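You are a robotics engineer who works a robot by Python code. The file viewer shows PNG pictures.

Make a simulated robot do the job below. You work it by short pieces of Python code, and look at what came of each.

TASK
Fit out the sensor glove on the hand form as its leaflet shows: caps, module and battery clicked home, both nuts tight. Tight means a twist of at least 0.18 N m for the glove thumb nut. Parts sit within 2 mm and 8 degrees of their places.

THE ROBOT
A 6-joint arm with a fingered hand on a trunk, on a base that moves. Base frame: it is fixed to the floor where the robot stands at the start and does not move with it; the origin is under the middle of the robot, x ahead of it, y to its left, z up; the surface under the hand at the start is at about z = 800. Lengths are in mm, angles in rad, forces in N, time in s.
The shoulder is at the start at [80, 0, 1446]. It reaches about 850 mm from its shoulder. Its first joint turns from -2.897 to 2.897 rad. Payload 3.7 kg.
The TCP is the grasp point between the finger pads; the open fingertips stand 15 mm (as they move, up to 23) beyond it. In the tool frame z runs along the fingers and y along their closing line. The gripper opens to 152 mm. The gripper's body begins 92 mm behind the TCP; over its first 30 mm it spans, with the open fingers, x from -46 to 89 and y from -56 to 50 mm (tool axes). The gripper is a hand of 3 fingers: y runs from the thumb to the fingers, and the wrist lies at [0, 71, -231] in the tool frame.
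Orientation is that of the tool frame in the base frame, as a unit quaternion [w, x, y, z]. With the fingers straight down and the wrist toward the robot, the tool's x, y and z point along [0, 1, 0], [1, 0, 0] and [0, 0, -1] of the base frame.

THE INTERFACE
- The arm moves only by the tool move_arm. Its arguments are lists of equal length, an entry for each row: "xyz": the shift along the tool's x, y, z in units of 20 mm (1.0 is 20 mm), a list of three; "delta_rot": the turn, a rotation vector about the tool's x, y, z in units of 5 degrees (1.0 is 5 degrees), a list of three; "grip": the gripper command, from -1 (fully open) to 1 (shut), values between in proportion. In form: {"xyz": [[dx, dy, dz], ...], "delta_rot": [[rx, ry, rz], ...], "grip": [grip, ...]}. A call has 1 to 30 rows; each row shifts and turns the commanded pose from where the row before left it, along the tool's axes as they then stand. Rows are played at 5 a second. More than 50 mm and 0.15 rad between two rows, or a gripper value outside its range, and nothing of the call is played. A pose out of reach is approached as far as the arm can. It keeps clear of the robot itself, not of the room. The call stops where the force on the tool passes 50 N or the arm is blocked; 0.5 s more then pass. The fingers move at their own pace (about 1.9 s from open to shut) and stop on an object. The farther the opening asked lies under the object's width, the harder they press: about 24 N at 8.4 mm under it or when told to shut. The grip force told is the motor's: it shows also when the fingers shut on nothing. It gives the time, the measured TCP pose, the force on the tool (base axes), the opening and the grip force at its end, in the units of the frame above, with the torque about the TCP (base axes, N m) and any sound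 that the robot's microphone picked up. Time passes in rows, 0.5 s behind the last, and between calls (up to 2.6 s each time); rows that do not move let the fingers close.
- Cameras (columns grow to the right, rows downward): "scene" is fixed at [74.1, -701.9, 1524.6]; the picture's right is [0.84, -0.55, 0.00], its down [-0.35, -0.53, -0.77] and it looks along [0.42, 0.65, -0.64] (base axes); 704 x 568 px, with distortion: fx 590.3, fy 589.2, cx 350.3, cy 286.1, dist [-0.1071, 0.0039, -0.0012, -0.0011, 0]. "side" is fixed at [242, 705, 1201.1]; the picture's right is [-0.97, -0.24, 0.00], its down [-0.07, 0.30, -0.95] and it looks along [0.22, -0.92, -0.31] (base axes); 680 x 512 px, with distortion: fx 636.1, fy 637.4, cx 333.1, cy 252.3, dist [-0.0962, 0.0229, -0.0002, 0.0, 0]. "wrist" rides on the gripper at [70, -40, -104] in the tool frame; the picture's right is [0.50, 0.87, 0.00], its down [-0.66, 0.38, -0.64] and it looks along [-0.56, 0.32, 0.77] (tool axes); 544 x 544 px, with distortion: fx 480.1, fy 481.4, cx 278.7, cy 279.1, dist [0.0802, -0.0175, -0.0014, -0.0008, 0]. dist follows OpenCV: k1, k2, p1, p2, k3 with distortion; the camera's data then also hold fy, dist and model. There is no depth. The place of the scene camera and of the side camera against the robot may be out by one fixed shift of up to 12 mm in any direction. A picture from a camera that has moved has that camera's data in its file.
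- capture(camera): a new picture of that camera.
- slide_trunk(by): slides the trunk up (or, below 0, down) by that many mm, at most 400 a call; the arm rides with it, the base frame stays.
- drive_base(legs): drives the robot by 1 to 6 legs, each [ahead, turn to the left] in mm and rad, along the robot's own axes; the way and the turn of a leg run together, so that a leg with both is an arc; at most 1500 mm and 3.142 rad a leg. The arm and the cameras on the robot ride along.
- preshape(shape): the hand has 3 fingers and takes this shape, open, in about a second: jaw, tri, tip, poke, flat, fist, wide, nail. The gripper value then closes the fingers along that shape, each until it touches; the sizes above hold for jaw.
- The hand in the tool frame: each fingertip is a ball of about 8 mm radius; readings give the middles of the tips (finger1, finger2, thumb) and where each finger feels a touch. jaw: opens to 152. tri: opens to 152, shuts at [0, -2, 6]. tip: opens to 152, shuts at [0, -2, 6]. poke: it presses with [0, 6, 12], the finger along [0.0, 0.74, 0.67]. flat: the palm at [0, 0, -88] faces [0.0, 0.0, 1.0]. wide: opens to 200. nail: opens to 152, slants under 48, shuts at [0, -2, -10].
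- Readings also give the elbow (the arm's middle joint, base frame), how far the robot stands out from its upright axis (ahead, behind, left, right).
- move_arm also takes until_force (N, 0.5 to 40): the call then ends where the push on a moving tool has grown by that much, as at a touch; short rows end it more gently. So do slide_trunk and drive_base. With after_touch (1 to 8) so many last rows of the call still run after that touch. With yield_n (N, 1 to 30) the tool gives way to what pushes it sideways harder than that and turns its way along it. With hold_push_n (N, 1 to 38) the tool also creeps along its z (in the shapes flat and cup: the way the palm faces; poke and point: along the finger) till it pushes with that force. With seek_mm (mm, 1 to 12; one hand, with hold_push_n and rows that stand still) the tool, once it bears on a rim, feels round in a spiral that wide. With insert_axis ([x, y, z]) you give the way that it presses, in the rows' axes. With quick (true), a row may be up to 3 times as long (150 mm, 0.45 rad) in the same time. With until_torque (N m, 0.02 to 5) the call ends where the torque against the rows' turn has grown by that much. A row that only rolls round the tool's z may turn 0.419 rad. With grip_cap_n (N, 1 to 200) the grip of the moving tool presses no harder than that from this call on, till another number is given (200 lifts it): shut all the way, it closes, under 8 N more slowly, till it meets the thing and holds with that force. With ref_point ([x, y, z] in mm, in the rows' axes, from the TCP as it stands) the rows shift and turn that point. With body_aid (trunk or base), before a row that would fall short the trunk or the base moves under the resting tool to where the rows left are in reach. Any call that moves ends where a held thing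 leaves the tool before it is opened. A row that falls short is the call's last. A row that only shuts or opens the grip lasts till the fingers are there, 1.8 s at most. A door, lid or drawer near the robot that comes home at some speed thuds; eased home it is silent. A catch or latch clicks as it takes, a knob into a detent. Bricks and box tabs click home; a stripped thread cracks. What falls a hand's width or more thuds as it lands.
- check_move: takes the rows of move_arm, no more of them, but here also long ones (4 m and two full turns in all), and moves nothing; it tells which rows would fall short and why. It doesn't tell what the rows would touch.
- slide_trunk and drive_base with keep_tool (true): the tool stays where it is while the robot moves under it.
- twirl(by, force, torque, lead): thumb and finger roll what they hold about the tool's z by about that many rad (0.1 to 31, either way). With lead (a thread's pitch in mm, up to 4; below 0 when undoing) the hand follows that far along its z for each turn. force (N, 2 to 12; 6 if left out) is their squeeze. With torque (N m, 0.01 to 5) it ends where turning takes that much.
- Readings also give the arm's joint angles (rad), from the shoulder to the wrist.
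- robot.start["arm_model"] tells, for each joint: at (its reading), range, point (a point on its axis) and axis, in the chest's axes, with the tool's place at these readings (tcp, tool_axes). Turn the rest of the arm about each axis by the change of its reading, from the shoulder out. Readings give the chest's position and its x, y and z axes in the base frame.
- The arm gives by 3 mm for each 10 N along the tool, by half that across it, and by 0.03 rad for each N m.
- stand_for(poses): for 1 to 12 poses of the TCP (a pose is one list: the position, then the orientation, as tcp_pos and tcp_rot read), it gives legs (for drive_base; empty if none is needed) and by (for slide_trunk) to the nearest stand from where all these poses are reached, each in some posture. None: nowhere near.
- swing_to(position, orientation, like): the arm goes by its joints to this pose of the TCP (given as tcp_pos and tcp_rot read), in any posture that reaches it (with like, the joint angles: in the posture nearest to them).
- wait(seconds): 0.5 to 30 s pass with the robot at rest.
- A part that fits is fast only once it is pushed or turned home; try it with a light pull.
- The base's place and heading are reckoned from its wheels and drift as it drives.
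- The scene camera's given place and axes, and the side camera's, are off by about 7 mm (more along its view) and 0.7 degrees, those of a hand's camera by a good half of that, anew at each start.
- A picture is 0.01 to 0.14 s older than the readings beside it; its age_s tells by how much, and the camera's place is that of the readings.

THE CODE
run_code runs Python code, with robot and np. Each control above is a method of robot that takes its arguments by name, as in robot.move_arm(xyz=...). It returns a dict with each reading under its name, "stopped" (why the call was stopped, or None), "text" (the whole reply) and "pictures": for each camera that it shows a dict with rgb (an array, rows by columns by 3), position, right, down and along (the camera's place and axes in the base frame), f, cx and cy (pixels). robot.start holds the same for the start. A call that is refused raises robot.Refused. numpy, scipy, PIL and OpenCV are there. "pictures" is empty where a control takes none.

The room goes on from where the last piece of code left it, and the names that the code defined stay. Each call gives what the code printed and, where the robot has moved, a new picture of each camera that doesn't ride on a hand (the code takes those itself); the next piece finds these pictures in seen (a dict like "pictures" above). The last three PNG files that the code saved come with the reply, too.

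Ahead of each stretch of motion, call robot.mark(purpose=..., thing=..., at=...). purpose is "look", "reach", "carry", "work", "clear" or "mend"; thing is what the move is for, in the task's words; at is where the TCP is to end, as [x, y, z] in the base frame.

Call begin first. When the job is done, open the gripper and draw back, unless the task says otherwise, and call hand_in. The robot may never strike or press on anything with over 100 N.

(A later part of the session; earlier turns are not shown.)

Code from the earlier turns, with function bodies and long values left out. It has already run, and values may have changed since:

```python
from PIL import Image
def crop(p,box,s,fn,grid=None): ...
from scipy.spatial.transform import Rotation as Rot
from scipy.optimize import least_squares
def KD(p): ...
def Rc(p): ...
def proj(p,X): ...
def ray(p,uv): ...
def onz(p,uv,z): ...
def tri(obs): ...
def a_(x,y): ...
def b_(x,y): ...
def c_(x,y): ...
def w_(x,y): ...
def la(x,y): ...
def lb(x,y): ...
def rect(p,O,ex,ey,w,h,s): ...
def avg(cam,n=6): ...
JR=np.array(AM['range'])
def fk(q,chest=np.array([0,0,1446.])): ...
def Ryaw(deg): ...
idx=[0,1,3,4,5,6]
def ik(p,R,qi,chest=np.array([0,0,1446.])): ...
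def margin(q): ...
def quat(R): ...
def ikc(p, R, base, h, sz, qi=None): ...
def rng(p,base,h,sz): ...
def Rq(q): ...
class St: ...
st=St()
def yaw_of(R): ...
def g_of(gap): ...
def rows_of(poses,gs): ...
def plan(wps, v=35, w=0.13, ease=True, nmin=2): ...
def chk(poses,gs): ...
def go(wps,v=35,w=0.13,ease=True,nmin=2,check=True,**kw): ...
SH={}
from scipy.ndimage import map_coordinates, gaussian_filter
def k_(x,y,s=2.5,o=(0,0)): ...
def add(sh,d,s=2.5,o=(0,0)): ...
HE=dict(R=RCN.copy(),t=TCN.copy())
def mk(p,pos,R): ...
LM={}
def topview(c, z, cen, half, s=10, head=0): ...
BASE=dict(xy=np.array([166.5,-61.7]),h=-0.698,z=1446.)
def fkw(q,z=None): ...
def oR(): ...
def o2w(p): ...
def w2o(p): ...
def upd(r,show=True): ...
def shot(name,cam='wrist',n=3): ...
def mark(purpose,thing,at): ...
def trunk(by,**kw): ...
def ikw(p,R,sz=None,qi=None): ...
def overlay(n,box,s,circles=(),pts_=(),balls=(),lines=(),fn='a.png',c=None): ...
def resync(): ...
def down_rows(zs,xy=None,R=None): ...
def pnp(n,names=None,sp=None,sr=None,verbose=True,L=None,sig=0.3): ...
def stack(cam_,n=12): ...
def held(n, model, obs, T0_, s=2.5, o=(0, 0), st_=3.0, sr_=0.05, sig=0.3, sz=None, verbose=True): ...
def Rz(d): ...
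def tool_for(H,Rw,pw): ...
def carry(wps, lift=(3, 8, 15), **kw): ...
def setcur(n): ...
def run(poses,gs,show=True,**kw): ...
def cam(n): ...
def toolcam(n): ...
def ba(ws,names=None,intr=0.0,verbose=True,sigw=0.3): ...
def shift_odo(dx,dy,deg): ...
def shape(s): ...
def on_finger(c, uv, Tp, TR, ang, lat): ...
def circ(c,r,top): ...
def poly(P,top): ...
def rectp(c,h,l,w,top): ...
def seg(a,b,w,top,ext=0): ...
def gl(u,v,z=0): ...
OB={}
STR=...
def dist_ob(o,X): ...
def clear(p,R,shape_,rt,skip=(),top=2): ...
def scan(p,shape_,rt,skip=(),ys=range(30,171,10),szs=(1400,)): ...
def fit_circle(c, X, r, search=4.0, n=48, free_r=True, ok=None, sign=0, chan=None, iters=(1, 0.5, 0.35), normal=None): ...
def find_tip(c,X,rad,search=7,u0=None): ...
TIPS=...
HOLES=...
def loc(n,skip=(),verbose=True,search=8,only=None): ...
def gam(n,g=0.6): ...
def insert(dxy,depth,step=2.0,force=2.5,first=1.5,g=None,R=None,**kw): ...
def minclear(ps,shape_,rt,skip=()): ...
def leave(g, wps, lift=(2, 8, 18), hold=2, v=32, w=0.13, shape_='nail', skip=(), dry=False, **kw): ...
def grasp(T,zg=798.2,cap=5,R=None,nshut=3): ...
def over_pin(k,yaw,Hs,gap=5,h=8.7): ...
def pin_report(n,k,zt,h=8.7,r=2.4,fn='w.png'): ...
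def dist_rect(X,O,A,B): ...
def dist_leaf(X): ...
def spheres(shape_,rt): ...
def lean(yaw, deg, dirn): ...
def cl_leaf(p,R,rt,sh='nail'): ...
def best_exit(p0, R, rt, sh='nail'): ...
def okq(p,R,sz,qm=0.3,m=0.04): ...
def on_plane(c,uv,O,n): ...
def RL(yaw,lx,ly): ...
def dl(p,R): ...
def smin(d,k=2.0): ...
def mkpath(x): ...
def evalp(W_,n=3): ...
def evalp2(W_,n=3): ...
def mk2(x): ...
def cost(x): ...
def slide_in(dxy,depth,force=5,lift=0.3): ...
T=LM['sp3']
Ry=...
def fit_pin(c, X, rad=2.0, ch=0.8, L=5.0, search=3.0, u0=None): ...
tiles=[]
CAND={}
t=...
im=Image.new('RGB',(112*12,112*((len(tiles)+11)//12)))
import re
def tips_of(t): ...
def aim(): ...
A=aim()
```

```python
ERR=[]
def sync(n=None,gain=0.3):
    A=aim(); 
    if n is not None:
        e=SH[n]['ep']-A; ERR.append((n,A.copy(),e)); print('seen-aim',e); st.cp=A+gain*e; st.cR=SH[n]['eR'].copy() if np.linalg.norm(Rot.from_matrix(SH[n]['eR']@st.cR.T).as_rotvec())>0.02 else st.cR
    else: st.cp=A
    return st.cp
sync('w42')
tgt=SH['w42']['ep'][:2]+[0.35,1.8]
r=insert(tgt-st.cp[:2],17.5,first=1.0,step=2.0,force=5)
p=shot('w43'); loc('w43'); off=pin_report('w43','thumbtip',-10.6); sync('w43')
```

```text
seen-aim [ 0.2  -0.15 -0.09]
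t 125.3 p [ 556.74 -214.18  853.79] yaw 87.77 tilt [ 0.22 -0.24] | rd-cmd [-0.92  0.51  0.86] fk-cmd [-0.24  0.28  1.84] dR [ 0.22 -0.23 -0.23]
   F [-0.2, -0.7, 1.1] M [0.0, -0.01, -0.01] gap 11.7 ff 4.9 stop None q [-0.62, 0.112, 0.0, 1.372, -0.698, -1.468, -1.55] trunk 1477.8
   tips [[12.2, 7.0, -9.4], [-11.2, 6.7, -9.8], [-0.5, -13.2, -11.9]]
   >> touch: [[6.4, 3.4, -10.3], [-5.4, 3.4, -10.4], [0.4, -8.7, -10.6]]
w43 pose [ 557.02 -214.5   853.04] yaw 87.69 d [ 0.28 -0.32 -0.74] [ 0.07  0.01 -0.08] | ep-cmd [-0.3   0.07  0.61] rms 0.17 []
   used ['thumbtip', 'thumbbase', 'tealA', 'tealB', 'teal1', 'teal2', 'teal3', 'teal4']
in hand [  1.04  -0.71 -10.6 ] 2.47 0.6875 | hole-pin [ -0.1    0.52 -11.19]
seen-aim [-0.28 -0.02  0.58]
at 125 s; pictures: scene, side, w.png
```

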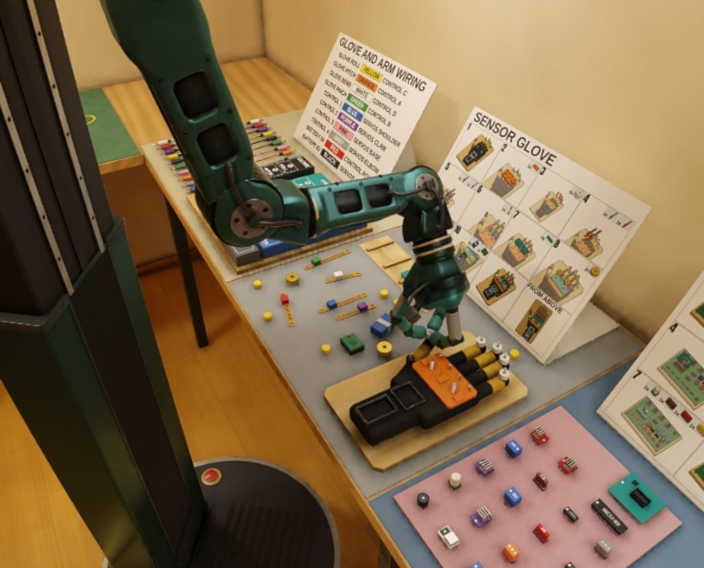

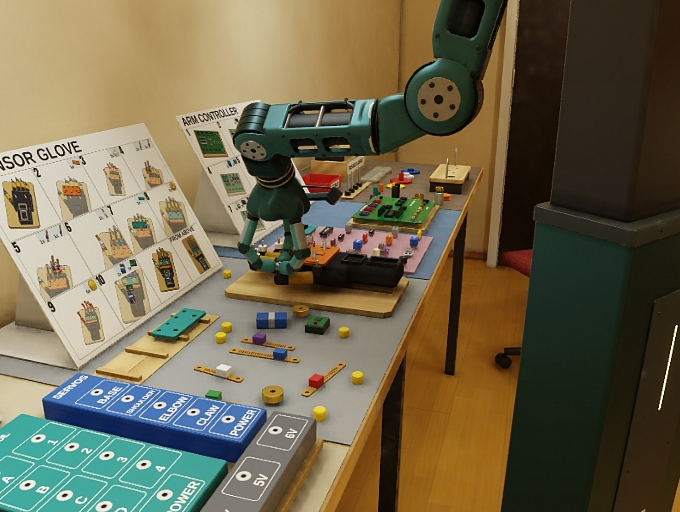

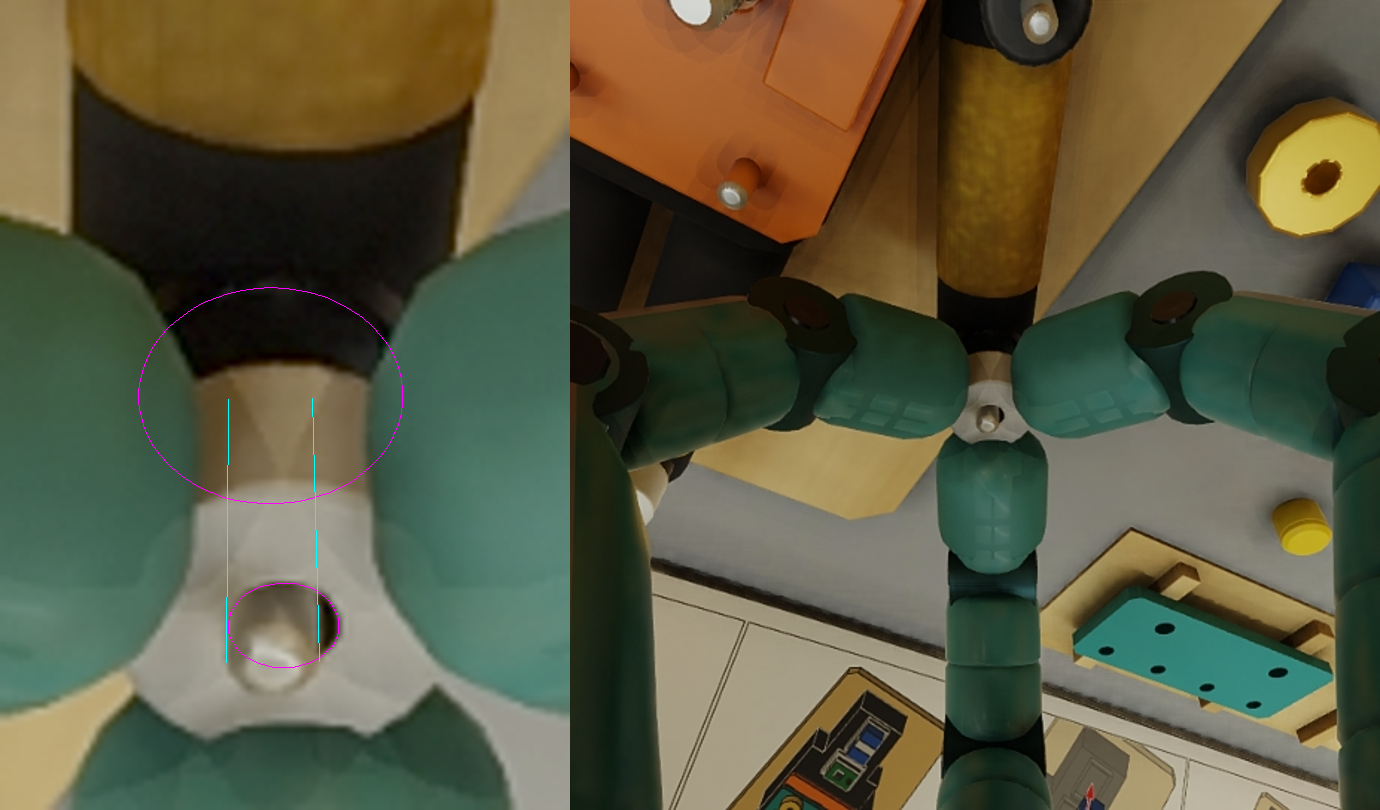

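```python
OB['sptt']=circ(LM['thumbtip'],7.5,855.8)
def corners(n,L,z,s=2.5,o=(0,0)): return onz(cam(n),[k_(x,y,s,o) for x,y in L],z)
def sframe(k):
    a,b=STR[k]; d=LM[b]-LM[a]; return LM[a],np.degrees(np.arctan2(d[1],d[0]))
# white block top corners, seen in w1 and w2
wc=[((1028,150),(1048,178)),((1109,157),(1066,255)),((1080,250),(975,296)),((1003,240),(952,219))]
a,h=sframe('white')
for u1,u2 in wc:
    X,e=tri([(cam('w1'),k_(*u1)),(cam('w2'),k_(*u2))]); print(Rz(h).T@(X-a),e)
ims=[]
for k,n in [('white','w2'),('purple','w1'),('blue','w0'),('green','w3')]:
    a,h=sframe(k); cen=a+Rz(h)@[20,0,0]
    ims.append(topview(cam(n),811.3,cen,(30,16),9,h))
a,h=sframe('red'); cen=a+Rz(h)@[20,0,0]; ims.append(topview(cam('sA'),811.3,cen,(30,16),9,h))
im=Image.new('RGB',(288*5,540))
for i,x in enumerate(ims): im.paste(x,(288*i,0))
im.save('a.png')
```

```text
[13.04 -8.22 13.76] [array([1.8, 1. ]), array([-0.1, -2.5])]
[13.09  6.29 10.6 ] [array([0.5, 0.3]), array([-0. , -0.6])]
[28.07  5.77 12.51] [array([-0.2, -0.1]), array([0. , 0.3])]
[27.79 -8.37 13.73] [array([0.8, 0.4]), array([-0.1, -1.1])]
at 125 s; pictures: a.png
```

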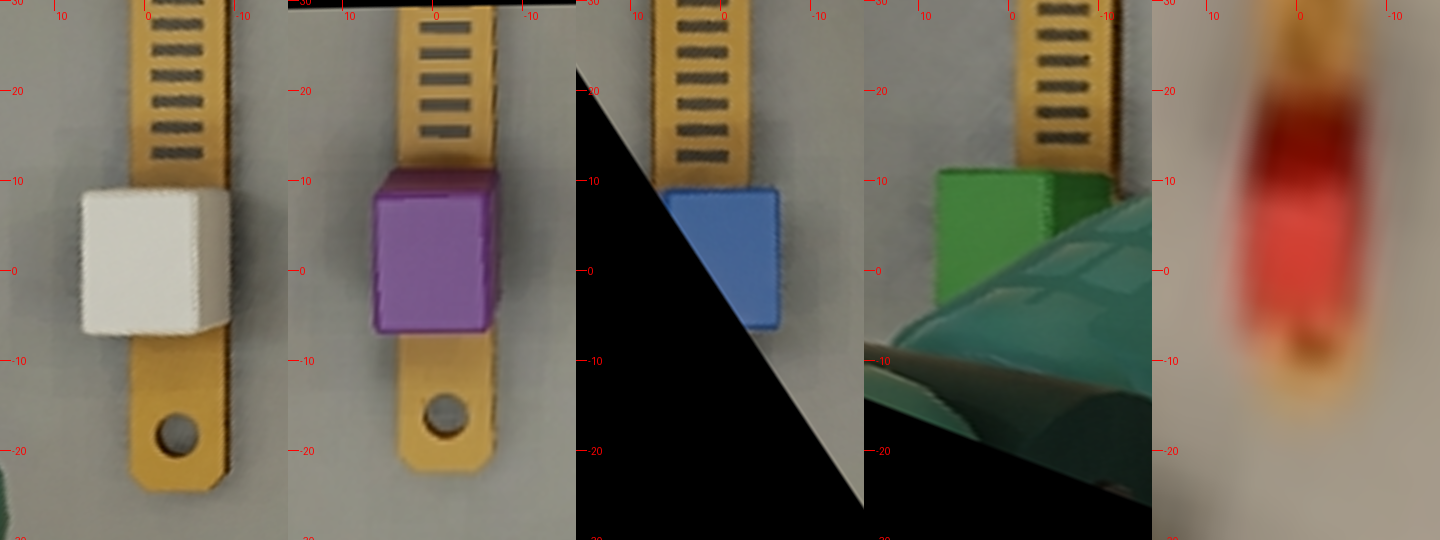

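```python
LM['grL']=LM['grR']+(LM['grL']-LM['grR'])/98.1*96.0
DST={'red':('gp1','f1'),'green':('gp2','f2'),'blue':('gp3','f3'),'purple':('gp4','f4'),'white':('thumbbase','thumbtip')}
def dframe(k):
    a,b=DST[k]; d=LM[b]-LM[a]; return LM[a],np.degrees(np.arctan2(d[1],d[0])),np.linalg.norm(d[:2])
def put_strip(k,a,h,z,L):
    b=a+Rz(h)@[L,0,0]; OB['s_'+k]=seg(a,b,11,z,6); OB['b_'+k]=rectp(a,h,(13,29),(-6.5,6.5),z+10.6)
SL={}
for k in STR:
    a,h=sframe(k); SL[k]=np.linalg.norm(LM[STR[k][1]]-a); put_strip(k,a,h,801.5,SL[k])
def strip_tcp(a,h,side,z,off=2.6):
    # side=+1: the two fingers on the strip's left
    return np.r_[(a+Rz(h)@[21,side*off,0])[:2],z]
for k in STR:
    a,h=sframe(k); print(k,'head %.1f'%h,'len %.1f'%SL[k],'| target head %.1f len %.1f'%dframe(k)[1:])
    for side in (1,-1):
        p_=strip_tcp(a,h,side,800.0); y=h+90*side
        print('   pick side',side,clear(p_,Ryaw(y),'nail',21,['b_'+k,'s_'+k],3),[(round((y+d+180)%360-180),[sz for sz in (1478,1440,1400) if okq(p_,Ryaw(y+d),sz)]) for d in (0,120,240)])
save=dict(OB)
for k in ['red','green','blue','purple','white']:
    a,h,L=dframe(k)
    for side in (1,-1):
        for z in (860.5,858):
            p_=strip_tcp(a,h,side,z); y=h+90*side
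            print(k,'place side',side,z,clear(p_,Ryaw(y),'nail',19,['b_'+k,'s_'+k],3),[round((y+d+180)%360-180) for d in (0,120,240) if okq(p_+[0,0,25],Ryaw(y+d),1478)])
    put_strip(k,a,h,857.5,L)
OB=save
```

```text
red head -106.8 len 81.9 | target head -3.8 len 81.0
   pick side 1 [(-3.7, 'nut2'), (19.0, 'cap4'), (21.0, 's_blue')] [(-17, [1478, 1440]), (103, [1478, 1440]), (-137, [1478, 1440, 1400])]
   pick side -1 [(-1.8, 'cap4'), (9.3, 'cap5'), (29.0, 'nut2')] [(163, [1478, 1440, 1400]), (-77, [1478, 1440, 1400]), (43, [1478])]
green head 1.7 len 96.0 | target head -3.7 len 95.1
   pick side 1 [(-5.7, 'boxes'), (-3.5, 'bluebox'), (4.1, 'b_white')] [(92, [1440, 1400]), (-148, []), (-28, [1440, 1400])]
   pick side -1 [(-18.1, 'bluebox'), (-9.6, 'boxes'), (6.3, 'nut2')] [(-88, [1478, 1440, 1400]), (32, [1440]), (152, [1478, 1440, 1400])]
blue head -3.0 len 89.0 | target head -3.8 len 87.8
   pick side 1 [(-0.1, 's_purple'), (20.7, 'b_red'), (24.8, 's_red')] [(87, [1478, 1440, 1400]), (-153, [1478, 1440, 1400]), (-33, [1478, 1440])]
   pick side -1 [(-4.9, 'b_purple'), (3.8, 's_purple'), (27.0, 's_white')] [(-93, [1478, 1440, 1400]), (27, [1478]), (147, [1478, 1440, 1400])]
purple head 174.5 len 68.3 | target head -3.6 len 67.0
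   pick side 1 [(0.9, 's_blue'), (8.6, 'cap2'), (11.0, 'batt')] [(-96, [1478, 1440, 1400]), (24, [1478]), (144, [1478, 1440, 1400])]
   pick side -1 [(-5.5, 'b_blue'), (-1.1, 'batt'), (2.9, 'cap1')] [(84, [1478, 1440, 1400]), (-156, [1478, 1440, 1400]), (-36, [1478, 1440])]
white head -12.9 len 60.8 | target head 21.9 len 60.9
   pick side 1 [(14.7, 'b_green'), (15.4, 's_blue'), (17.4, 's_green')] [(77, [1478, 1440]), (-163, [1478, 1440, 1400]), (-43, [1478, 1440, 1400])]
   pick side -1 [(10.9, 'b_green'), (12.3, 's_green'), (25.0, 's_blue')] [(-103, [1478, 1440, 1400]), (17, [1440]), (137, [1478, 1440, 1400])]
red place side 1 860.5 [(2.0, 'orange'), (3.0, 'gp1'), (7.4, 'palm')] [86, -154]
red place side 1 858 [(-0.5, 'orange'), (2.2, 'gp1'), (4.9, 'palm')] [86, -154]
red place side -1 860.5 [(0.5, 'gp2'), (1.9, 'orange'), (2.2, 'gp1')] [-94, 146]
red place side -1 858 [(-1.4, 'gp2'), (-0.6, 'orange'), (1.3, 'gp1')] [-94, 146]
green place side 1 860.5 [(-0.8, 'studA'), (0.0, 'gp1'), (0.5, 'b_red')] [86, -154]
green place side 1 858 [(-2.0, 'gp1'), (-1.4, 'studA'), (-0.6, 'orange')] [86, -154]
green place side -1 860.5 [(-8.7, 'b_red'), (0.4, 'gp3'), (1.9, 'orange')] [-94, 26]
green place side -1 858 [(-10.7, 'b_red'), (-1.5, 'gp3'), (-0.6, 'orange')] [-94, 26]
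blue place side 1 860.5 [(0.1, 'gp2'), (0.6, 'b_green'), (1.9, 'orange')] [86, -154]
blue place side 1 858 [(-1.9, 'gp2'), (-0.6, 'orange'), (0.5, 'b_green')] [86, -154]
blue place side -1 860.5 [(-8.7, 'b_green'), (-1.4, 'studB'), (-0.7, 'b_red')] [-94, 26]
blue place side -1 858 [(-10.5, 'b_green'), (-3.0, 'b_red'), (-2.0, 'studB')] [-94, 26]
purple place side 1 860.5 [(0.2, 'gp3'), (0.6, 'b_blue'), (1.9, 'orange')] [86, -154]
purple place side 1 858 [(-1.8, 'gp3'), (-0.6, 'orange'), (0.5, 'b_blue')] [86, -154]
purple place side -1 860.5 [(-8.7, 'b_blue'), (-0.7, 'b_green'), (1.9, 's_blue')] [-94, 26]
purple place side -1 858 [(-10.6, 'b_blue'), (-3.0, 'b_green'), (-0.6, 's_blue')] [-94, 26]
white place side 1 860.5 [(1.6, 'gp1'), (1.8, 'pin_thumbbase'), (2.8, 'orange')] [112, -128]
white place side 1 858 [(-0.1, 'gp1'), (0.5, 'orange'), (1.3, 'pin_thumbbase')] [112, -128]
white place side -1 860.5 [(1.8, 'pin_thumbbase'), (2.0, 'orange'), (4.7, 'post')] [52, 172]
white place side -1 858 [(-0.5, 'orange'), (1.3, 'pin_thumbbase'), (2.5, 'post')] [52, 172]
at 125 s; pictures: none, as the robot has not moved
```

```python
_sph=spheres
def spheres(shape_,rt):
    if shape_=='nail': return _sph('nail',rt)
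    F=[(rt+1.5,6.2,9.8),(rt+9,-1.5,10.5),(rt+17,-9.5,10.5),(rt*.86+26,-25,10),(rt*.72+35,-41,10.5),(rt*.36+38,-66,10),(40,-91,11)]
    out=[]
    for a in (30,150,270): out+=[(r*np.cos(np.radians(a)),r*np.sin(np.radians(a)),z,R) for r,z,R in F]
    return np.r_[np.array(out),_sph('nail',rt)[24:]]
for k in STR:
    a,h=sframe(k)
    for side in (1,-1):
        p_=strip_tcp(a,h,side,817.0); y=h+90*side
        print(k,'pick side',side,clear(p_,Ryaw(y),'jaw',20.5,['b_'+k,'s_'+k],2),[(round((y+d+180)%360-180),[sz for sz in (1478,1450,1420) if okq(p_,Ryaw(y+d),sz) and okq(p_+[0,0,20],Ryaw(y+d),sz)]) for d in (0,120,240)])
save=dict(OB)
for k in ['red','green','blue','purple','white']:
    a,h,L=dframe(k)
    for side in ((1,-1) if k in('red','white') else (1,)):
        for z in (876,873.5):
            p_=strip_tcp(a,h,side,z); y=h+90*side
            print(k,'place side',side,z,clear(p_,Ryaw(y),'jaw',19,['b_'+k,'s_'+k],3),[round((y+d+180)%360-180) for d in (0,120,240) if okq(p_+[0,0,25],Ryaw(y+d),1478)])
    put_strip(k,a,h,857.5,L)
OB=save
def visible(Xt,shape_,rt):
    sp=spheres(shape_,rt)[:21]; 
    sp=np.concatenate([np.linspace(sp[7*f+i],sp[7*f+i+1],5) for f in range(3) for i in range(6)])
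    o=HE['t']; d=Xt-o; L=np.linalg.norm(d); d=d/L; t=np.clip((sp[:,:3]-o)@d,0,L)
    m=(np.linalg.norm(sp[:,:3]-o-t[:,None]*d,axis=1)-sp[:,3]).min(); return proj(toolcam('w0'),Xt)[0].round(),round(float(m),1)
for side in (1,-1):
    for d in (0,120,240):
        R=Ryaw(90*side+d); print('side',side,'yaw',(90*side+d+180)%360-180,[visible(R.T@np.array([x-21,-side*2.6,-15.5]),'jaw',15) for x in (0,61,82,96)])
```

```text
red pick side 1 [(6.9, 'nut2'), (21.0, 'cap4')] [(-17, [1478]), (103, [1478, 1450]), (-137, [1478, 1450, 1420])]
red pick side -1 [(7.1, 'cap4'), (18.4, 'cap5')] [(163, [1478, 1450, 1420]), (-77, [1478, 1450, 1420]), (43, [])]
green pick side 1 [(-0.4, 'boxes'), (4.3, 'bluebox')] [(92, [1478, 1450]), (-148, []), (-28, [1478, 1450, 1420])]
green pick side -1 [(-7.4, 'bluebox'), (-4.0, 'boxes')] [(-88, [1478, 1450, 1420]), (32, []), (152, [1478, 1450, 1420])]
blue pick side 1 [(1.9, 's_purple'), (26.9, 'b_purple')] [(87, [1478, 1450]), (-153, [1478, 1450, 1420]), (-33, [1478])]
blue pick side -1 [(5.6, 'b_purple'), (6.8, 's_purple')] [(-93, [1478, 1450, 1420]), (27, []), (147, [1478, 1450, 1420])]
purple pick side 1 [(3.2, 's_blue'), (12.8, 'batt')] [(-96, [1478, 1450, 1420]), (24, []), (144, [1478, 1450, 1420])]
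purple pick side -1 [(5.5, 'b_blue'), (7.0, 's_blue')] [(84, [1478, 1450, 1420]), (-156, [1478, 1450, 1420]), (-36, [1478])]
white pick side 1 [(20.2, 'b_green'), (25.8, 's_blue')] [(77, [1478, 1450]), (-163, [1478, 1450, 1420]), (-43, [1478, 1450, 1420])]
white pick side -1 [(17.9, 'b_green'), (23.0, 's_green')] [(-103, [1478, 1450, 1420]), (17, [1478]), (137, [1478, 1450, 1420])]
red place side 1 876 [(2.6, 'orange'), (3.5, 'gp1'), (8.0, 'palm')] [86, -154]
red place side 1 873.5 [(0.1, 'orange'), (2.7, 'gp1'), (5.5, 'palm')] [86, -154]
red place side -1 876 [(2.0, 'gp2'), (2.5, 'orange'), (2.7, 'gp1')] [-94, 146]
red place side -1 873.5 [(-0.0, 'orange'), (1.1, 'gp2'), (1.9, 'gp1')] [-94, 146]
green place side 1 876 [(1.0, 'b_red'), (1.3, 'gp1'), (2.5, 'orange')] [86, -154]
green place side 1 873.5 [(-0.0, 'orange'), (0.4, 'gp1'), (0.9, 'b_red')] [86, -154]
blue place side 1 876 [(1.2, 'b_green'), (1.5, 'gp2'), (2.5, 'orange')] [86, -154]
blue place side 1 873.5 [(-0.0, 'orange'), (0.6, 'gp2'), (1.0, 'b_green')] [86, -154]
purple place side 1 876 [(1.1, 'b_blue'), (1.5, 'gp3'), (2.5, 'orange')] [86, -154]
purple place side 1 873.5 [(-0.0, 'orange'), (0.6, 'gp3'), (1.0, 'b_blue')] [86, -154]
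white place side 1 876 [(2.3, 'pin_thumbbase'), (3.4, 'orange'), (5.3, 'post')] [112, -128]
white place side 1 873.5 [(1.1, 'orange'), (1.8, 'pin_thumbbase'), (3.1, 'post')] [112, -128]
white place side -1 876 [(2.3, 'pin_thumbbase'), (2.6, 'orange'), (5.3, 'post')] [52, 172]
white place side -1 873.5 [(0.1, 'orange'), (1.8, 'pin_thumbbase'), (3.1, 'post')] [52, 172]
side 1 yaw 90 [(array([311., 167.]), 5.7), (array([218., 307.]), 9.5), (array([193., 343.]), 13.0), (array([179., 365.]), 11.1)]
side 1 yaw -150 [(array([321., 270.]), 3.5), (array([211., 107.]), 18.2), (array([156.,  24.]), 32.3), (array([111., -43.]), 42.0)]
side 1 yaw -30 [(array([213., 234.]), -7.5), (array([413., 233.]), -9.1), (array([483., 232.]), -2.2), (array([531., 231.]), 1.2)]
side -1 yaw -90 [(array([242., 270.]), 3.5), (array([352., 106.]), 18.2), (array([407.,  23.]), 32.3), (array([452., -45.]), 42.0)]
side -1 yaw 30 [(array([252., 167.]), 5.7), (array([346., 307.]), 9.3), (array([370., 343.]), 13.4), (array([385., 364.]), 11.8)]
side -1 yaw 150 [(array([350., 233.]), -7.4), (array([150., 234.]), -8.8), (array([ 80., 234.]), -2.0), (array([ 32., 234.]), 1.3)]
at 125 s; pictures: none, as the robot has not moved
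```

```python
import inspect
print(st.cp, yaw_of(st.cR), st.g, st.p)
print(list(OB.keys())); print(STR); print(DST); print(SL)
print(list(TIPS.keys()) if isinstance(TIPS,dict) else TIPS); print(list(HOLES.keys()) if isinstance(HOLES,dict) else HOLES)
for k,v in LM.items(): print(k,np.round(v,1))
```

```text
[ 557.22 -214.49  852.64] 88.0 1.0 [ 556.74 -214.18  853.79]
['board', 'palm', 'wrist', 'orange', 'fing0', 'pin_f1', 'gp1', 'fing1', 'pin_f2', 'gp2', 'fing2', 'pin_f3', 'gp3', 'fing3', 'pin_f4', 'gp4', 'thumb', 'post', 'pin_thumbtip', 'pin_thumbbase', 'studA', 'studB', 'cap1', 'cap2', 'cap3', 'cap4', 'cap5', 'cap6', 'nut1', 'nut2', 'batt', 'mod', 'teal', 'mat', 'rail0', 'rail1', 'rail2', 'rail3', 'boxes', 'bluebox', 's_red', 'b_red', 's_green', 'b_green', 's_blue', 'b_blue', 's_purple', 'b_purple', 's_white', 'b_white', 'spf1', 'spf2', 'spf3', 'pink', 'spf4', 'sptt']
{'red': ('redA', 'redB'), 'green': ('grL', 'grR'), 'blue': ('blueL', 'blueR'), 'purple': ('purR', 'purL'), 'white': ('whL', 'whR')}
{'red': ('gp1', 'f1'), 'green': ('gp2', 'f2'), 'blue': ('gp3', 'f3'), 'purple': ('gp4', 'f4'), 'white': ('thumbbase', 'thumbtip')}
{'red': np.float64(81.86264507498935), 'green': np.float64(96.01819606262411), 'blue': np.float64(89.00491426629621), 'purple': np.float64(68.25276733836365), 'white': np.float64(60.814291960759704)}
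['f1', 'f2', 'f3', 'f4', 'thumbtip', 'thumbbase', 'studA', 'studB', 'gp1', 'gp2', 'gp3', 'gp4']
['tealA', 'tealB', 'teal1', 'teal2', 'teal3', 'teal4', 'nut1', 'nut2', 'blueL', 'blueR', 'purL', 'purR', 'whL', 'whR', 'redA', 'redB', 'grL', 'grR']
nut1 [ 506.4 -163.6  812.4]
nut2 [468.   83.1 812. ]
sp1 [ 611.1 -148.9  808.7]
sp2 [ 671.6 -174.5  808.7]
sp3 [ 385.  -147.4  808.7]
sp4 [ 693.8 -362.7  808.7]
cap1 [590.  -47.5 810.1]
cap2 [595.5 -82.  810. ]
cap3 [ 425.2 -110.2  810. ]
cap4 [380.   13.9 810. ]
cap5 [404.9 104.9 810. ]
cap6 [ 682.3 -292.4  810.1]
tealA [656.2 -40.4 812.8]
tealB [652.8 -94.3 812.7]
teal1 [678.7 -32.9 812.8]
teal2 [677.1 -56.8 812.8]
teal3 [675.6 -80.6 812.8]
teal4 [ 674.  -104.7  812.8]
orA [670.2  83.  812.8]
orB [671.3  29.2 812.8]
thumbtip [ 556.  -215.7  866.1]
thumbbase [ 499.6 -238.4  866.1]
f1 [ 617.7 -269.6  866.1]
f2 [ 630.3 -294.3  866.2]
f3 [ 621.5 -318.   866.1]
f4 [ 599.2 -340.5  866.1]
studA [ 513.5 -272.2  873.7]
blueL [471.4 -18.7 801.5]
blueR [560.2 -23.4 801.5]
purL [488.  -51.5 801.5]
purR [556.  -58.1 801.5]
whL [526.1  48.4 801.5]
whR [585.4  34.8 801.5]
redA [433.   57.8 801.5]
redB [409.4 -20.5 801.5]
grR [608.5 107.1 801.5]
op1 [691.9  92.6 820.8]
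op2 [692.6  68.8 820.4]
op3 [693.3  44.7 820.5]
op4 [693.7  20.8 820.7]
mat1 [ 625.  -125.2  801. ]
mat2 [639.8 113.7 801.6]
mat3 [ 696.2 -129.8  801.2]
lf1 [735.3  74.4 812.5]
lf3 [ 723.7 -125.5  812. ]
lf4 [ 717.5 -225.9  811.8]
jBASE [638.2 181.6 839.8]
jSH [598.1 184.1 839.7]
jEL [558.1 186.5 839.6]
studB [ 510.1 -326.   873.7]
studAf [ 513.5 -272.2  851.9]
studBf [ 510.1 -326.   851.8]
thumbtipf [ 556.  -215.7  847.1]
f1f [ 617.7 -269.6  847. ]
f2f [ 630.3 -294.3  847.2]
f3f [ 621.5 -318.   847.1]
f4f [ 599.2 -340.5  847.1]
thumbbasef [ 499.5 -238.4  856.3]
sp5 [ 780.5 -373.2  808.7]
grL [512.5 104.2 801.5]
gp1 [ 536.9 -264.1  864.2]
gp2 [ 535.4 -288.1  864.2]
gp3 [ 533.9 -312.2  864.2]
gp4 [ 532.3 -336.3  864.2]
at 125 s; pictures: none, as the robot has not moved
```

```python
shot('s10','scene'); shot('d10','side'); shot('w44')
crop(SH['s10'],(150,120,560,450),2.6,'a.png'); crop(SH['d10'],(60,150,560,450),2.2,'b.png'); crop(SH['w44'],(0,0,544,544),1.6,'c.png')
```

```text
at 125 s; pictures: a.png, b.png, c.png
```

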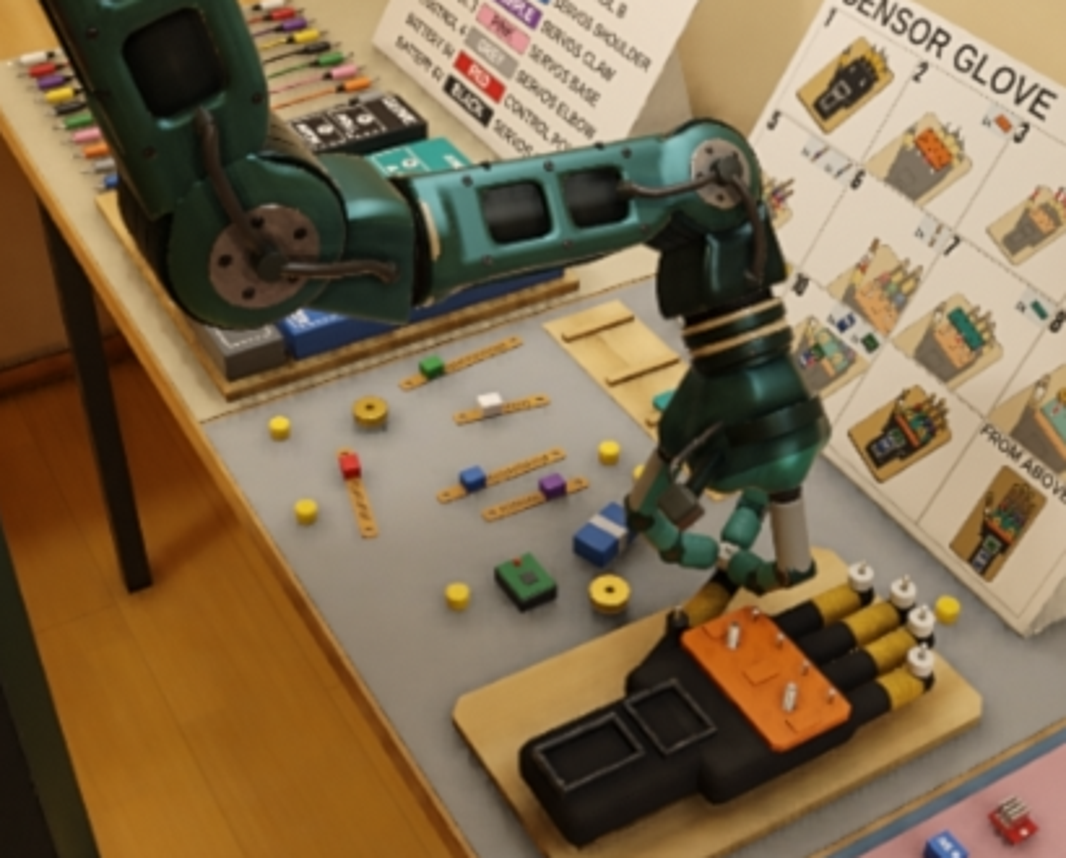

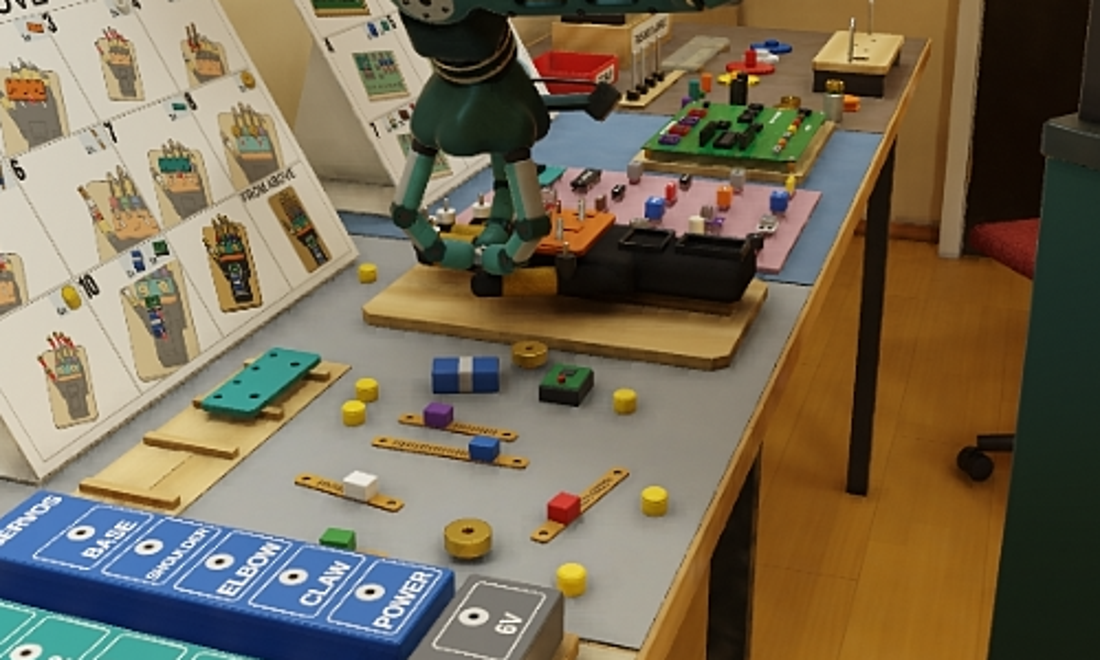

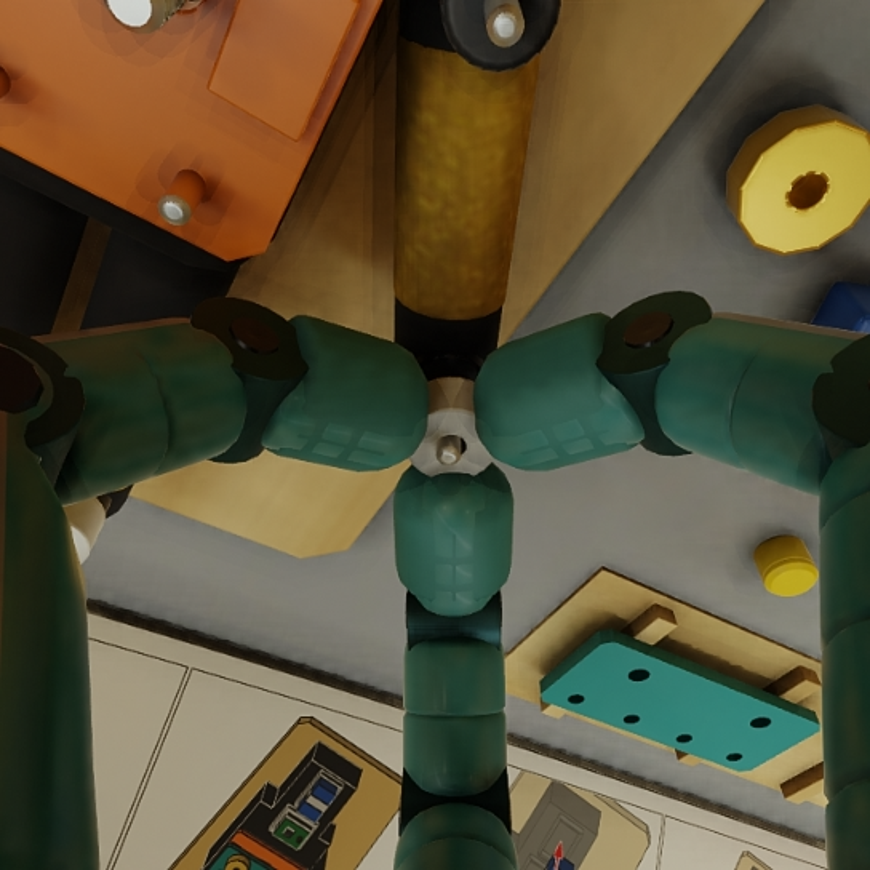

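```python
print(BASE)
a,h=sframe('red'); T=strip_tcp(a,h,1,817); print(T,h)
def qpath(ps,sz=None):
    sz=sz or BASE['z']; out=[]
    for p,R in ps:
        q,e=ikw(p,R,sz); out.append(np.r_[q,e,margin(q)])
    return np.array(out)
np.set_printoptions(linewidth=160,suppress=True,precision=2)
p0=st.cp.copy()
st.cp=p0+[0,0,28]
ps,gs=plan([(np.r_[p0[:2]+[-3,15],895],Ryaw(85),0.5),(np.r_[T[:2],885],Ryaw(h+90),0.5)],v=32); st.cp=p0
print(qpath(ps)); print(chk(ps,gs))
```

```text
{'xy': array([166.5, -61.7]), 'h': -0.698, 'z': 1477.8}
[429.42  36.99 817.  ] -106.79120147082206
[[-0.65  0.1   0.    1.52 -0.7  -1.61 -1.61  0.    0.4 ]
 [-0.69  0.1   0.    1.54 -0.7  -1.7  -1.53  0.    0.31]
 [-0.74  0.11  0.    1.53 -0.69 -1.81 -1.39  0.    0.2 ]
 [-0.79  0.12  0.    1.52 -0.66 -1.91 -1.25  0.    0.09]
 [-0.83  0.13  0.    1.51 -0.61 -2.01 -1.1   0.   -0.  ]
 [-0.87  0.13  0.    1.5  -0.55 -2.1  -0.95  0.   -0.09]
 [-0.91  0.14  0.    1.49 -0.47 -2.17 -0.79  0.   -0.16]
 [-0.94  0.14  0.    1.49 -0.38 -2.23 -0.61  0.   -0.23]
 [-0.97  0.14  0.    1.49 -0.27 -2.28 -0.42  0.   -0.27]
 [-1.    0.13  0.    1.49 -0.14 -2.31 -0.23  0.   -0.3 ]
 [-1.03  0.12  0.    1.5  -0.01 -2.32 -0.02  0.   -0.32]
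 [-1.05  0.11  0.    1.52  0.12 -2.32  0.18  0.   -0.31]
 [-1.08  0.09  0.    1.54  0.24 -2.29  0.38  0.   -0.28]
 [-1.1   0.07  0.    1.56  0.35 -2.25  0.56  0.   -0.24]
 [-1.13  0.04  0.    1.59  0.45 -2.19  0.74  0.   -0.18]
 [-1.15  0.01  0.    1.61  0.51 -2.14  0.86  0.   -0.13]
 [-1.17 -0.    0.    1.63  0.53 -2.11  0.91  0.   -0.1 ]]
would fall short: row 6, 7, 8, 9, 10, 11, 12, 13, 14, 15, 16, 17 (row 6: joint 5 at its end (1 is at the shoulder); short by 18.0 mm and 0.122 rad; no clear posture reaches the last pose from here; it does with the base 100.0 mm ahead and 0.0 to the left; it does with the tool turned by [0.122, -0.227, 0.0] rad about the base axes; with body_aid the robot looks for a place from which the rows are in reach)
fingertips at the last pose, as now bent (base frame): [[437.0, 51.0, 895.0], [430.0, 29.0, 895.0], [414.0, 45.0, 896.0]]
at 125 s; pictures: scene, side
```

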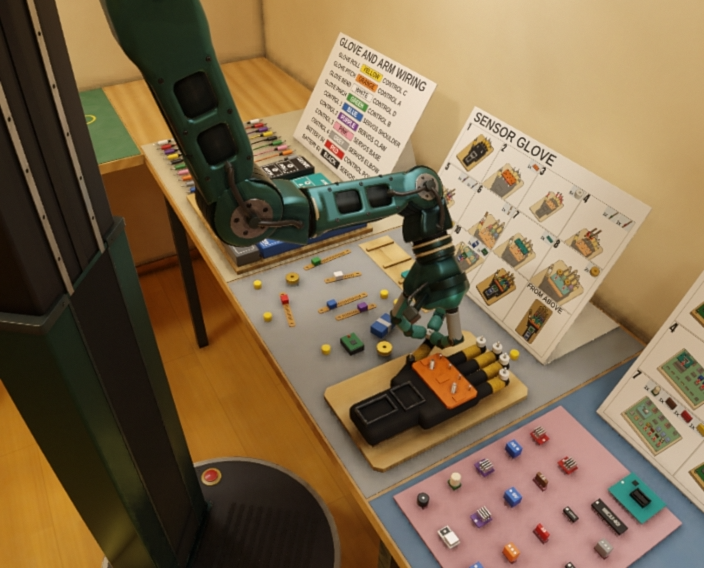

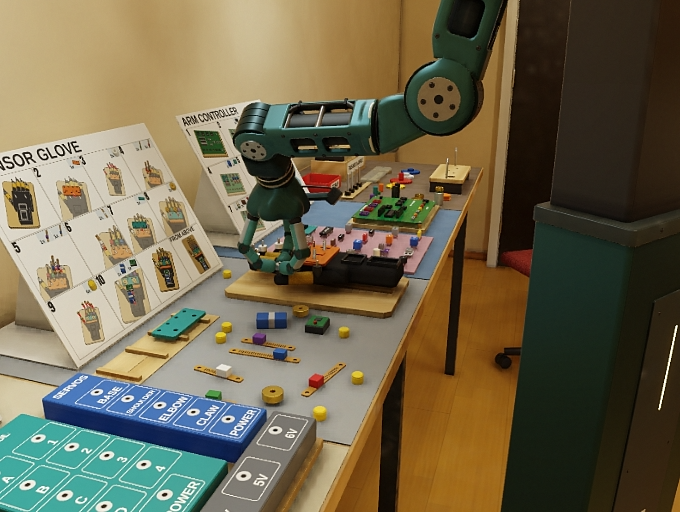

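```python
SHD=np.array([236,-115.])
def azim(p): d=np.array(p[:2])-SHD; return np.degrees(np.arctan2(d[1],d[0]))
for z in (817,830,845,860,880):
    print(z,[ (ld,round(margin(ikw(np.r_[T[:2],z],lean(h+90,ld,azim(T)+180))[0]),3)) for ld in (0,5,10,15)])
a2,h2=sframe('purple'); T2=strip_tcp(a2,h2,1,817); print(T2,h2,azim(T2))
for z in (817,830,845,860,880):
    print(z,[ (ld,round(margin(ikw(np.r_[T2[:2],z],lean(h2+90,ld,azim(T2)+180))[0]),3)) for ld in (0,5,10,15)])
print(JR,idx)
# where crossing is easiest
for P in [(557,-214,895),(560,-120,880),(560,-50,870),(540,0,860),(600,0,860),(500,20,860)]:
    print(P,[ (ld,round(margin(ikw(np.array(P,float),lean(azim(P),ld,azim(P)+180))[0]),3)) for ld in (0,5,10,15,20)])
```

```text
817 [(0, np.float64(0.137)), (5, np.float64(0.186)), (10, np.float64(0.244)), (15, np.float64(0.311))]
830 [(0, np.float64(0.089)), (5, np.float64(0.139)), (10, np.float64(0.198)), (15, np.float64(0.266))]
845 [(0, np.float64(0.035)), (5, np.float64(0.086)), (10, np.float64(0.147)), (15, np.float64(0.215))]
860 [(0, np.float64(-0.017)), (5, np.float64(0.035)), (10, np.float64(0.096)), (15, np.float64(0.165))]
880 [(0, np.float64(-0.085)), (5, np.float64(-0.032)), (10, np.float64(0.03)), (15, np.float64(0.099))]
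[534.83 -58.63 817.  ] 174.4917043806138 10.683122143991548
817 [(0, np.float64(0.633)), (5, np.float64(0.683)), (10, np.float64(0.736)), (15, np.float64(0.791))]
830 [(0, np.float64(0.592)), (5, np.float64(0.643)), (10, np.float64(0.699)), (15, np.float64(0.755))]
845 [(0, np.float64(0.545)), (5, np.float64(0.599)), (10, np.float64(0.656)), (15, np.float64(0.715))]
860 [(0, np.float64(0.5)), (5, np.float64(0.555)), (10, np.float64(0.614)), (15, np.float64(0.675))]
880 [(0, np.float64(0.44)), (5, np.float64(0.497)), (10, np.float64(0.558)), (15, np.float64(0.622))]
[[-2.86  2.86]
 [-1.15  2.16]
 [ 0.    0.  ]
 [ 0.03  2.57]
 [-2.86  2.86]
 [-2.01  0.96]
 [-3.    3.  ]] [0, 1, 3, 4, 5, 6]
(557, -214, 895) [(0, np.float64(-0.223)), (5, np.float64(-0.195)), (10, np.float64(-0.152)), (15, np.float64(-0.095)), (20, np.float64(-0.026))]
(560, -120, 880) [(0, np.float64(-0.183)), (5, np.float64(-0.153)), (10, np.float64(-0.108)), (15, np.float64(-0.049)), (20, np.float64(0.023))]
(560, -50, 870) [(0, np.float64(-0.126)), (5, np.float64(-0.102)), (10, np.float64(-0.06)), (15, np.float64(-0.004)), (20, np.float64(0.066))]
(540, 0, 860) [(0, np.float64(-0.093)), (5, np.float64(-0.069)), (10, np.float64(-0.027)), (15, np.float64(0.03)), (20, np.float64(0.101))]
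(600, 0, 860) [(0, np.float64(0.135)), (5, np.float64(0.075)), (10, np.float64(0.079)), (15, np.float64(0.111)), (20, np.float64(0.162))]
(500, 20, 860) [(0, np.float64(-0.147)), (5, np.float64(-0.11)), (10, np.float64(-0.057)), (15, np.float64(0.009)), (20, np.float64(0.087))]
at 125 s; pictures: none, as the robot has not moved
```

```python
def LW(p,yaw,ld,g): 
    p=np.array(p,float); return (p,lean(yaw,ld,azim(p)+180),g)
def pathrep(ps,gs,shape_,skip=()):
    Q=qpath(ps); print('rows',len(ps),'min margin',Q[:,-1].min().round(3),'row',Q[:,-1].argmin(),'min q3',Q[:,3].min().round(2),'clear',minclear(ps,shape_,8+38*(1-np.array(gs)),skip))
    return Q
g=g_of(26)
wps=[LW((556,-185,890),80,2,g),LW((548,-70,874),33,19,g),LW((505,0,858),5,19,g),LW((T[0],T[1],846),h+90,3,g)]
p0=st.cp.copy(); st.cp=p0+[0,0,18]
ps,gs=plan(wps,v=32); st.cp=p0
Q=pathrep(ps,[g]*len(ps),'nail',skip=('sptt','pin_thumbtip')); print(Q[:,-1])
print(leave(g,wps,dry=True,skip=('sptt','pin_thumbtip','thumb')))
for rt in (84,60,40,21): print(rt,clear(wps[-1][0],wps[-1][1],'jaw',rt,top=3), clear(wps[-1][0],wps[-1][1],'nail',rt,top=3))
```

```text
rows 18 min margin 0.044 row 10 min q3 1.48 clear ((14.7, 'orange'), 0)
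[0.43 0.32 0.24 0.18 0.13 0.1  0.08 0.07 0.07 0.05 0.04 0.06 0.09 0.07 0.06 0.05 0.06 0.06]
23 every row is in reach ((4.0, 'palm'), 0)
None
84 [(24.9, 'nut2'), (35.5, 's_green'), (35.7, 's_blue')] [(38.2, 'bluebox'), (38.7, 'nut2'), (47.8, 'b_blue')]
60 [(20.7, 'nut2'), (32.9, 's_blue'), (34.0, 'cap4')] [(35.6, 'nut2'), (44.1, 'cap4'), (46.4, 's_blue')]
40 [(20.3, 'nut2'), (30.3, 'cap4'), (31.7, 's_red')] [(35.1, 'nut2'), (41.2, 'cap4'), (42.8, 'b_red')]
21 [(20.3, 'b_red'), (27.8, 'nut2'), (29.0, 's_red')] [(34.3, 'b_red'), (40.0, 'nut2'), (43.5, 's_red')]
at 125 s; pictures: scene, side
```

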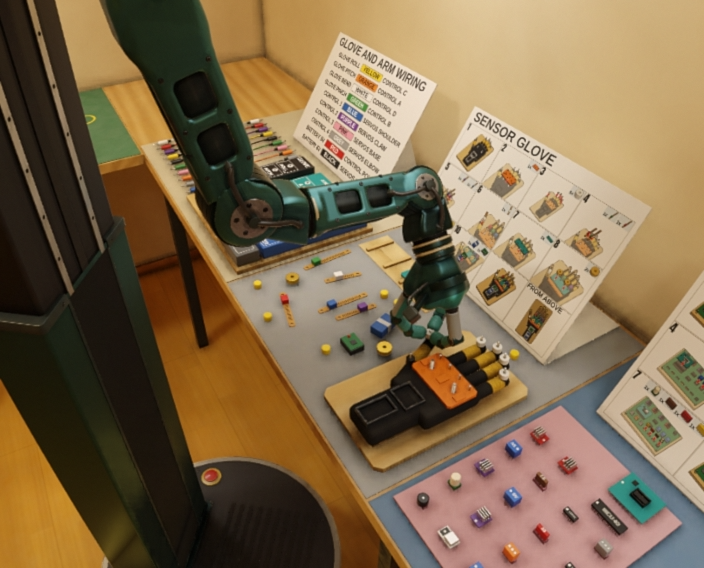

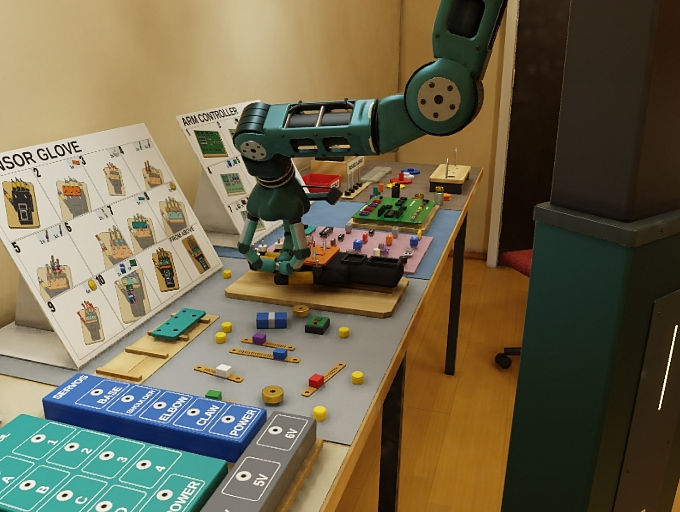

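```python
mark('reach','red sensor strip',wps[-1][0])
r=leave(g,wps,skip=('sptt','pin_thumbtip','thumb'))
shape('tip')
shot('w45'); loc('w45')
a,h=sframe('red'); c=cam('w45')
blk=[a+Rz(h)@np.array([u,v,0])+[0,0,10.5] for u,v in ((13,-6.5),(29,-6.5),(29,6.5),(13,6.5),(13,-6.5))]
overlay('w45',(0,0,544,544),2,circles=[(LM['redA'],2.5),(LM['redB'],2.5)],lines=[blk],fn='a.png')
```

```text
23 every row is in reach ((4.0, 'palm'), 0)
t 131.2 p [431.77  37.87 846.26] yaw -17.30 tilt [ 1.89 -2.6 ] | rd-cmd [ 2.43  0.98 -0.4 ] fk-cmd [2.28 0.79 0.92] dR [ 0.05 -0.22 -0.46]
   F [0.0, -0.5, -0.9] M [0.01, 0.01, 0.01] gap 25.7 ff 0.1 stop None q [-1.155, -0.016, 0.0, 1.504, 0.497, -1.943, 0.806] trunk 1477.8
   tips [[17.7, 9.8, -9.8], [-17.9, 11.1, -9.9], [-0.5, -21.1, -10.1]]
t 132.1 p [431.91  37.78 846.18] yaw -17.29 tilt [ 1.98 -2.53] | rd-cmd [ 2.93  0.97 -0.4 ] fk-cmd [2.05 0.62 0.75] dR [ 0.15 -0.15 -0.46]
   F [-0.8, -0.5, 0.1] M [0.01, -0.02, -0.03] gap 143.5 ff 0.0 stop None q [-1.154, -0.016, 0.0, 1.503, 0.497, -1.944, 0.803] trunk 1477.8
   tips [[71.6, 41.3, 6.7], [-70.5, 41.4, 6.9], [0.1, -83.1, 6.0]]
w45 pose [431.79  37.41 845.38] yaw -17.35 d [-0.12 -0.38 -0.8 ] [-0.03  0.05 -0.06] | ep-cmd [ 2.37  0.42 -0.62] rms 0.21 []
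   used ['nut1', 'blueL', 'blueR', 'purL', 'purR', 'redA', 'redB']
at 132 s; pictures: scene, side, a.png
```

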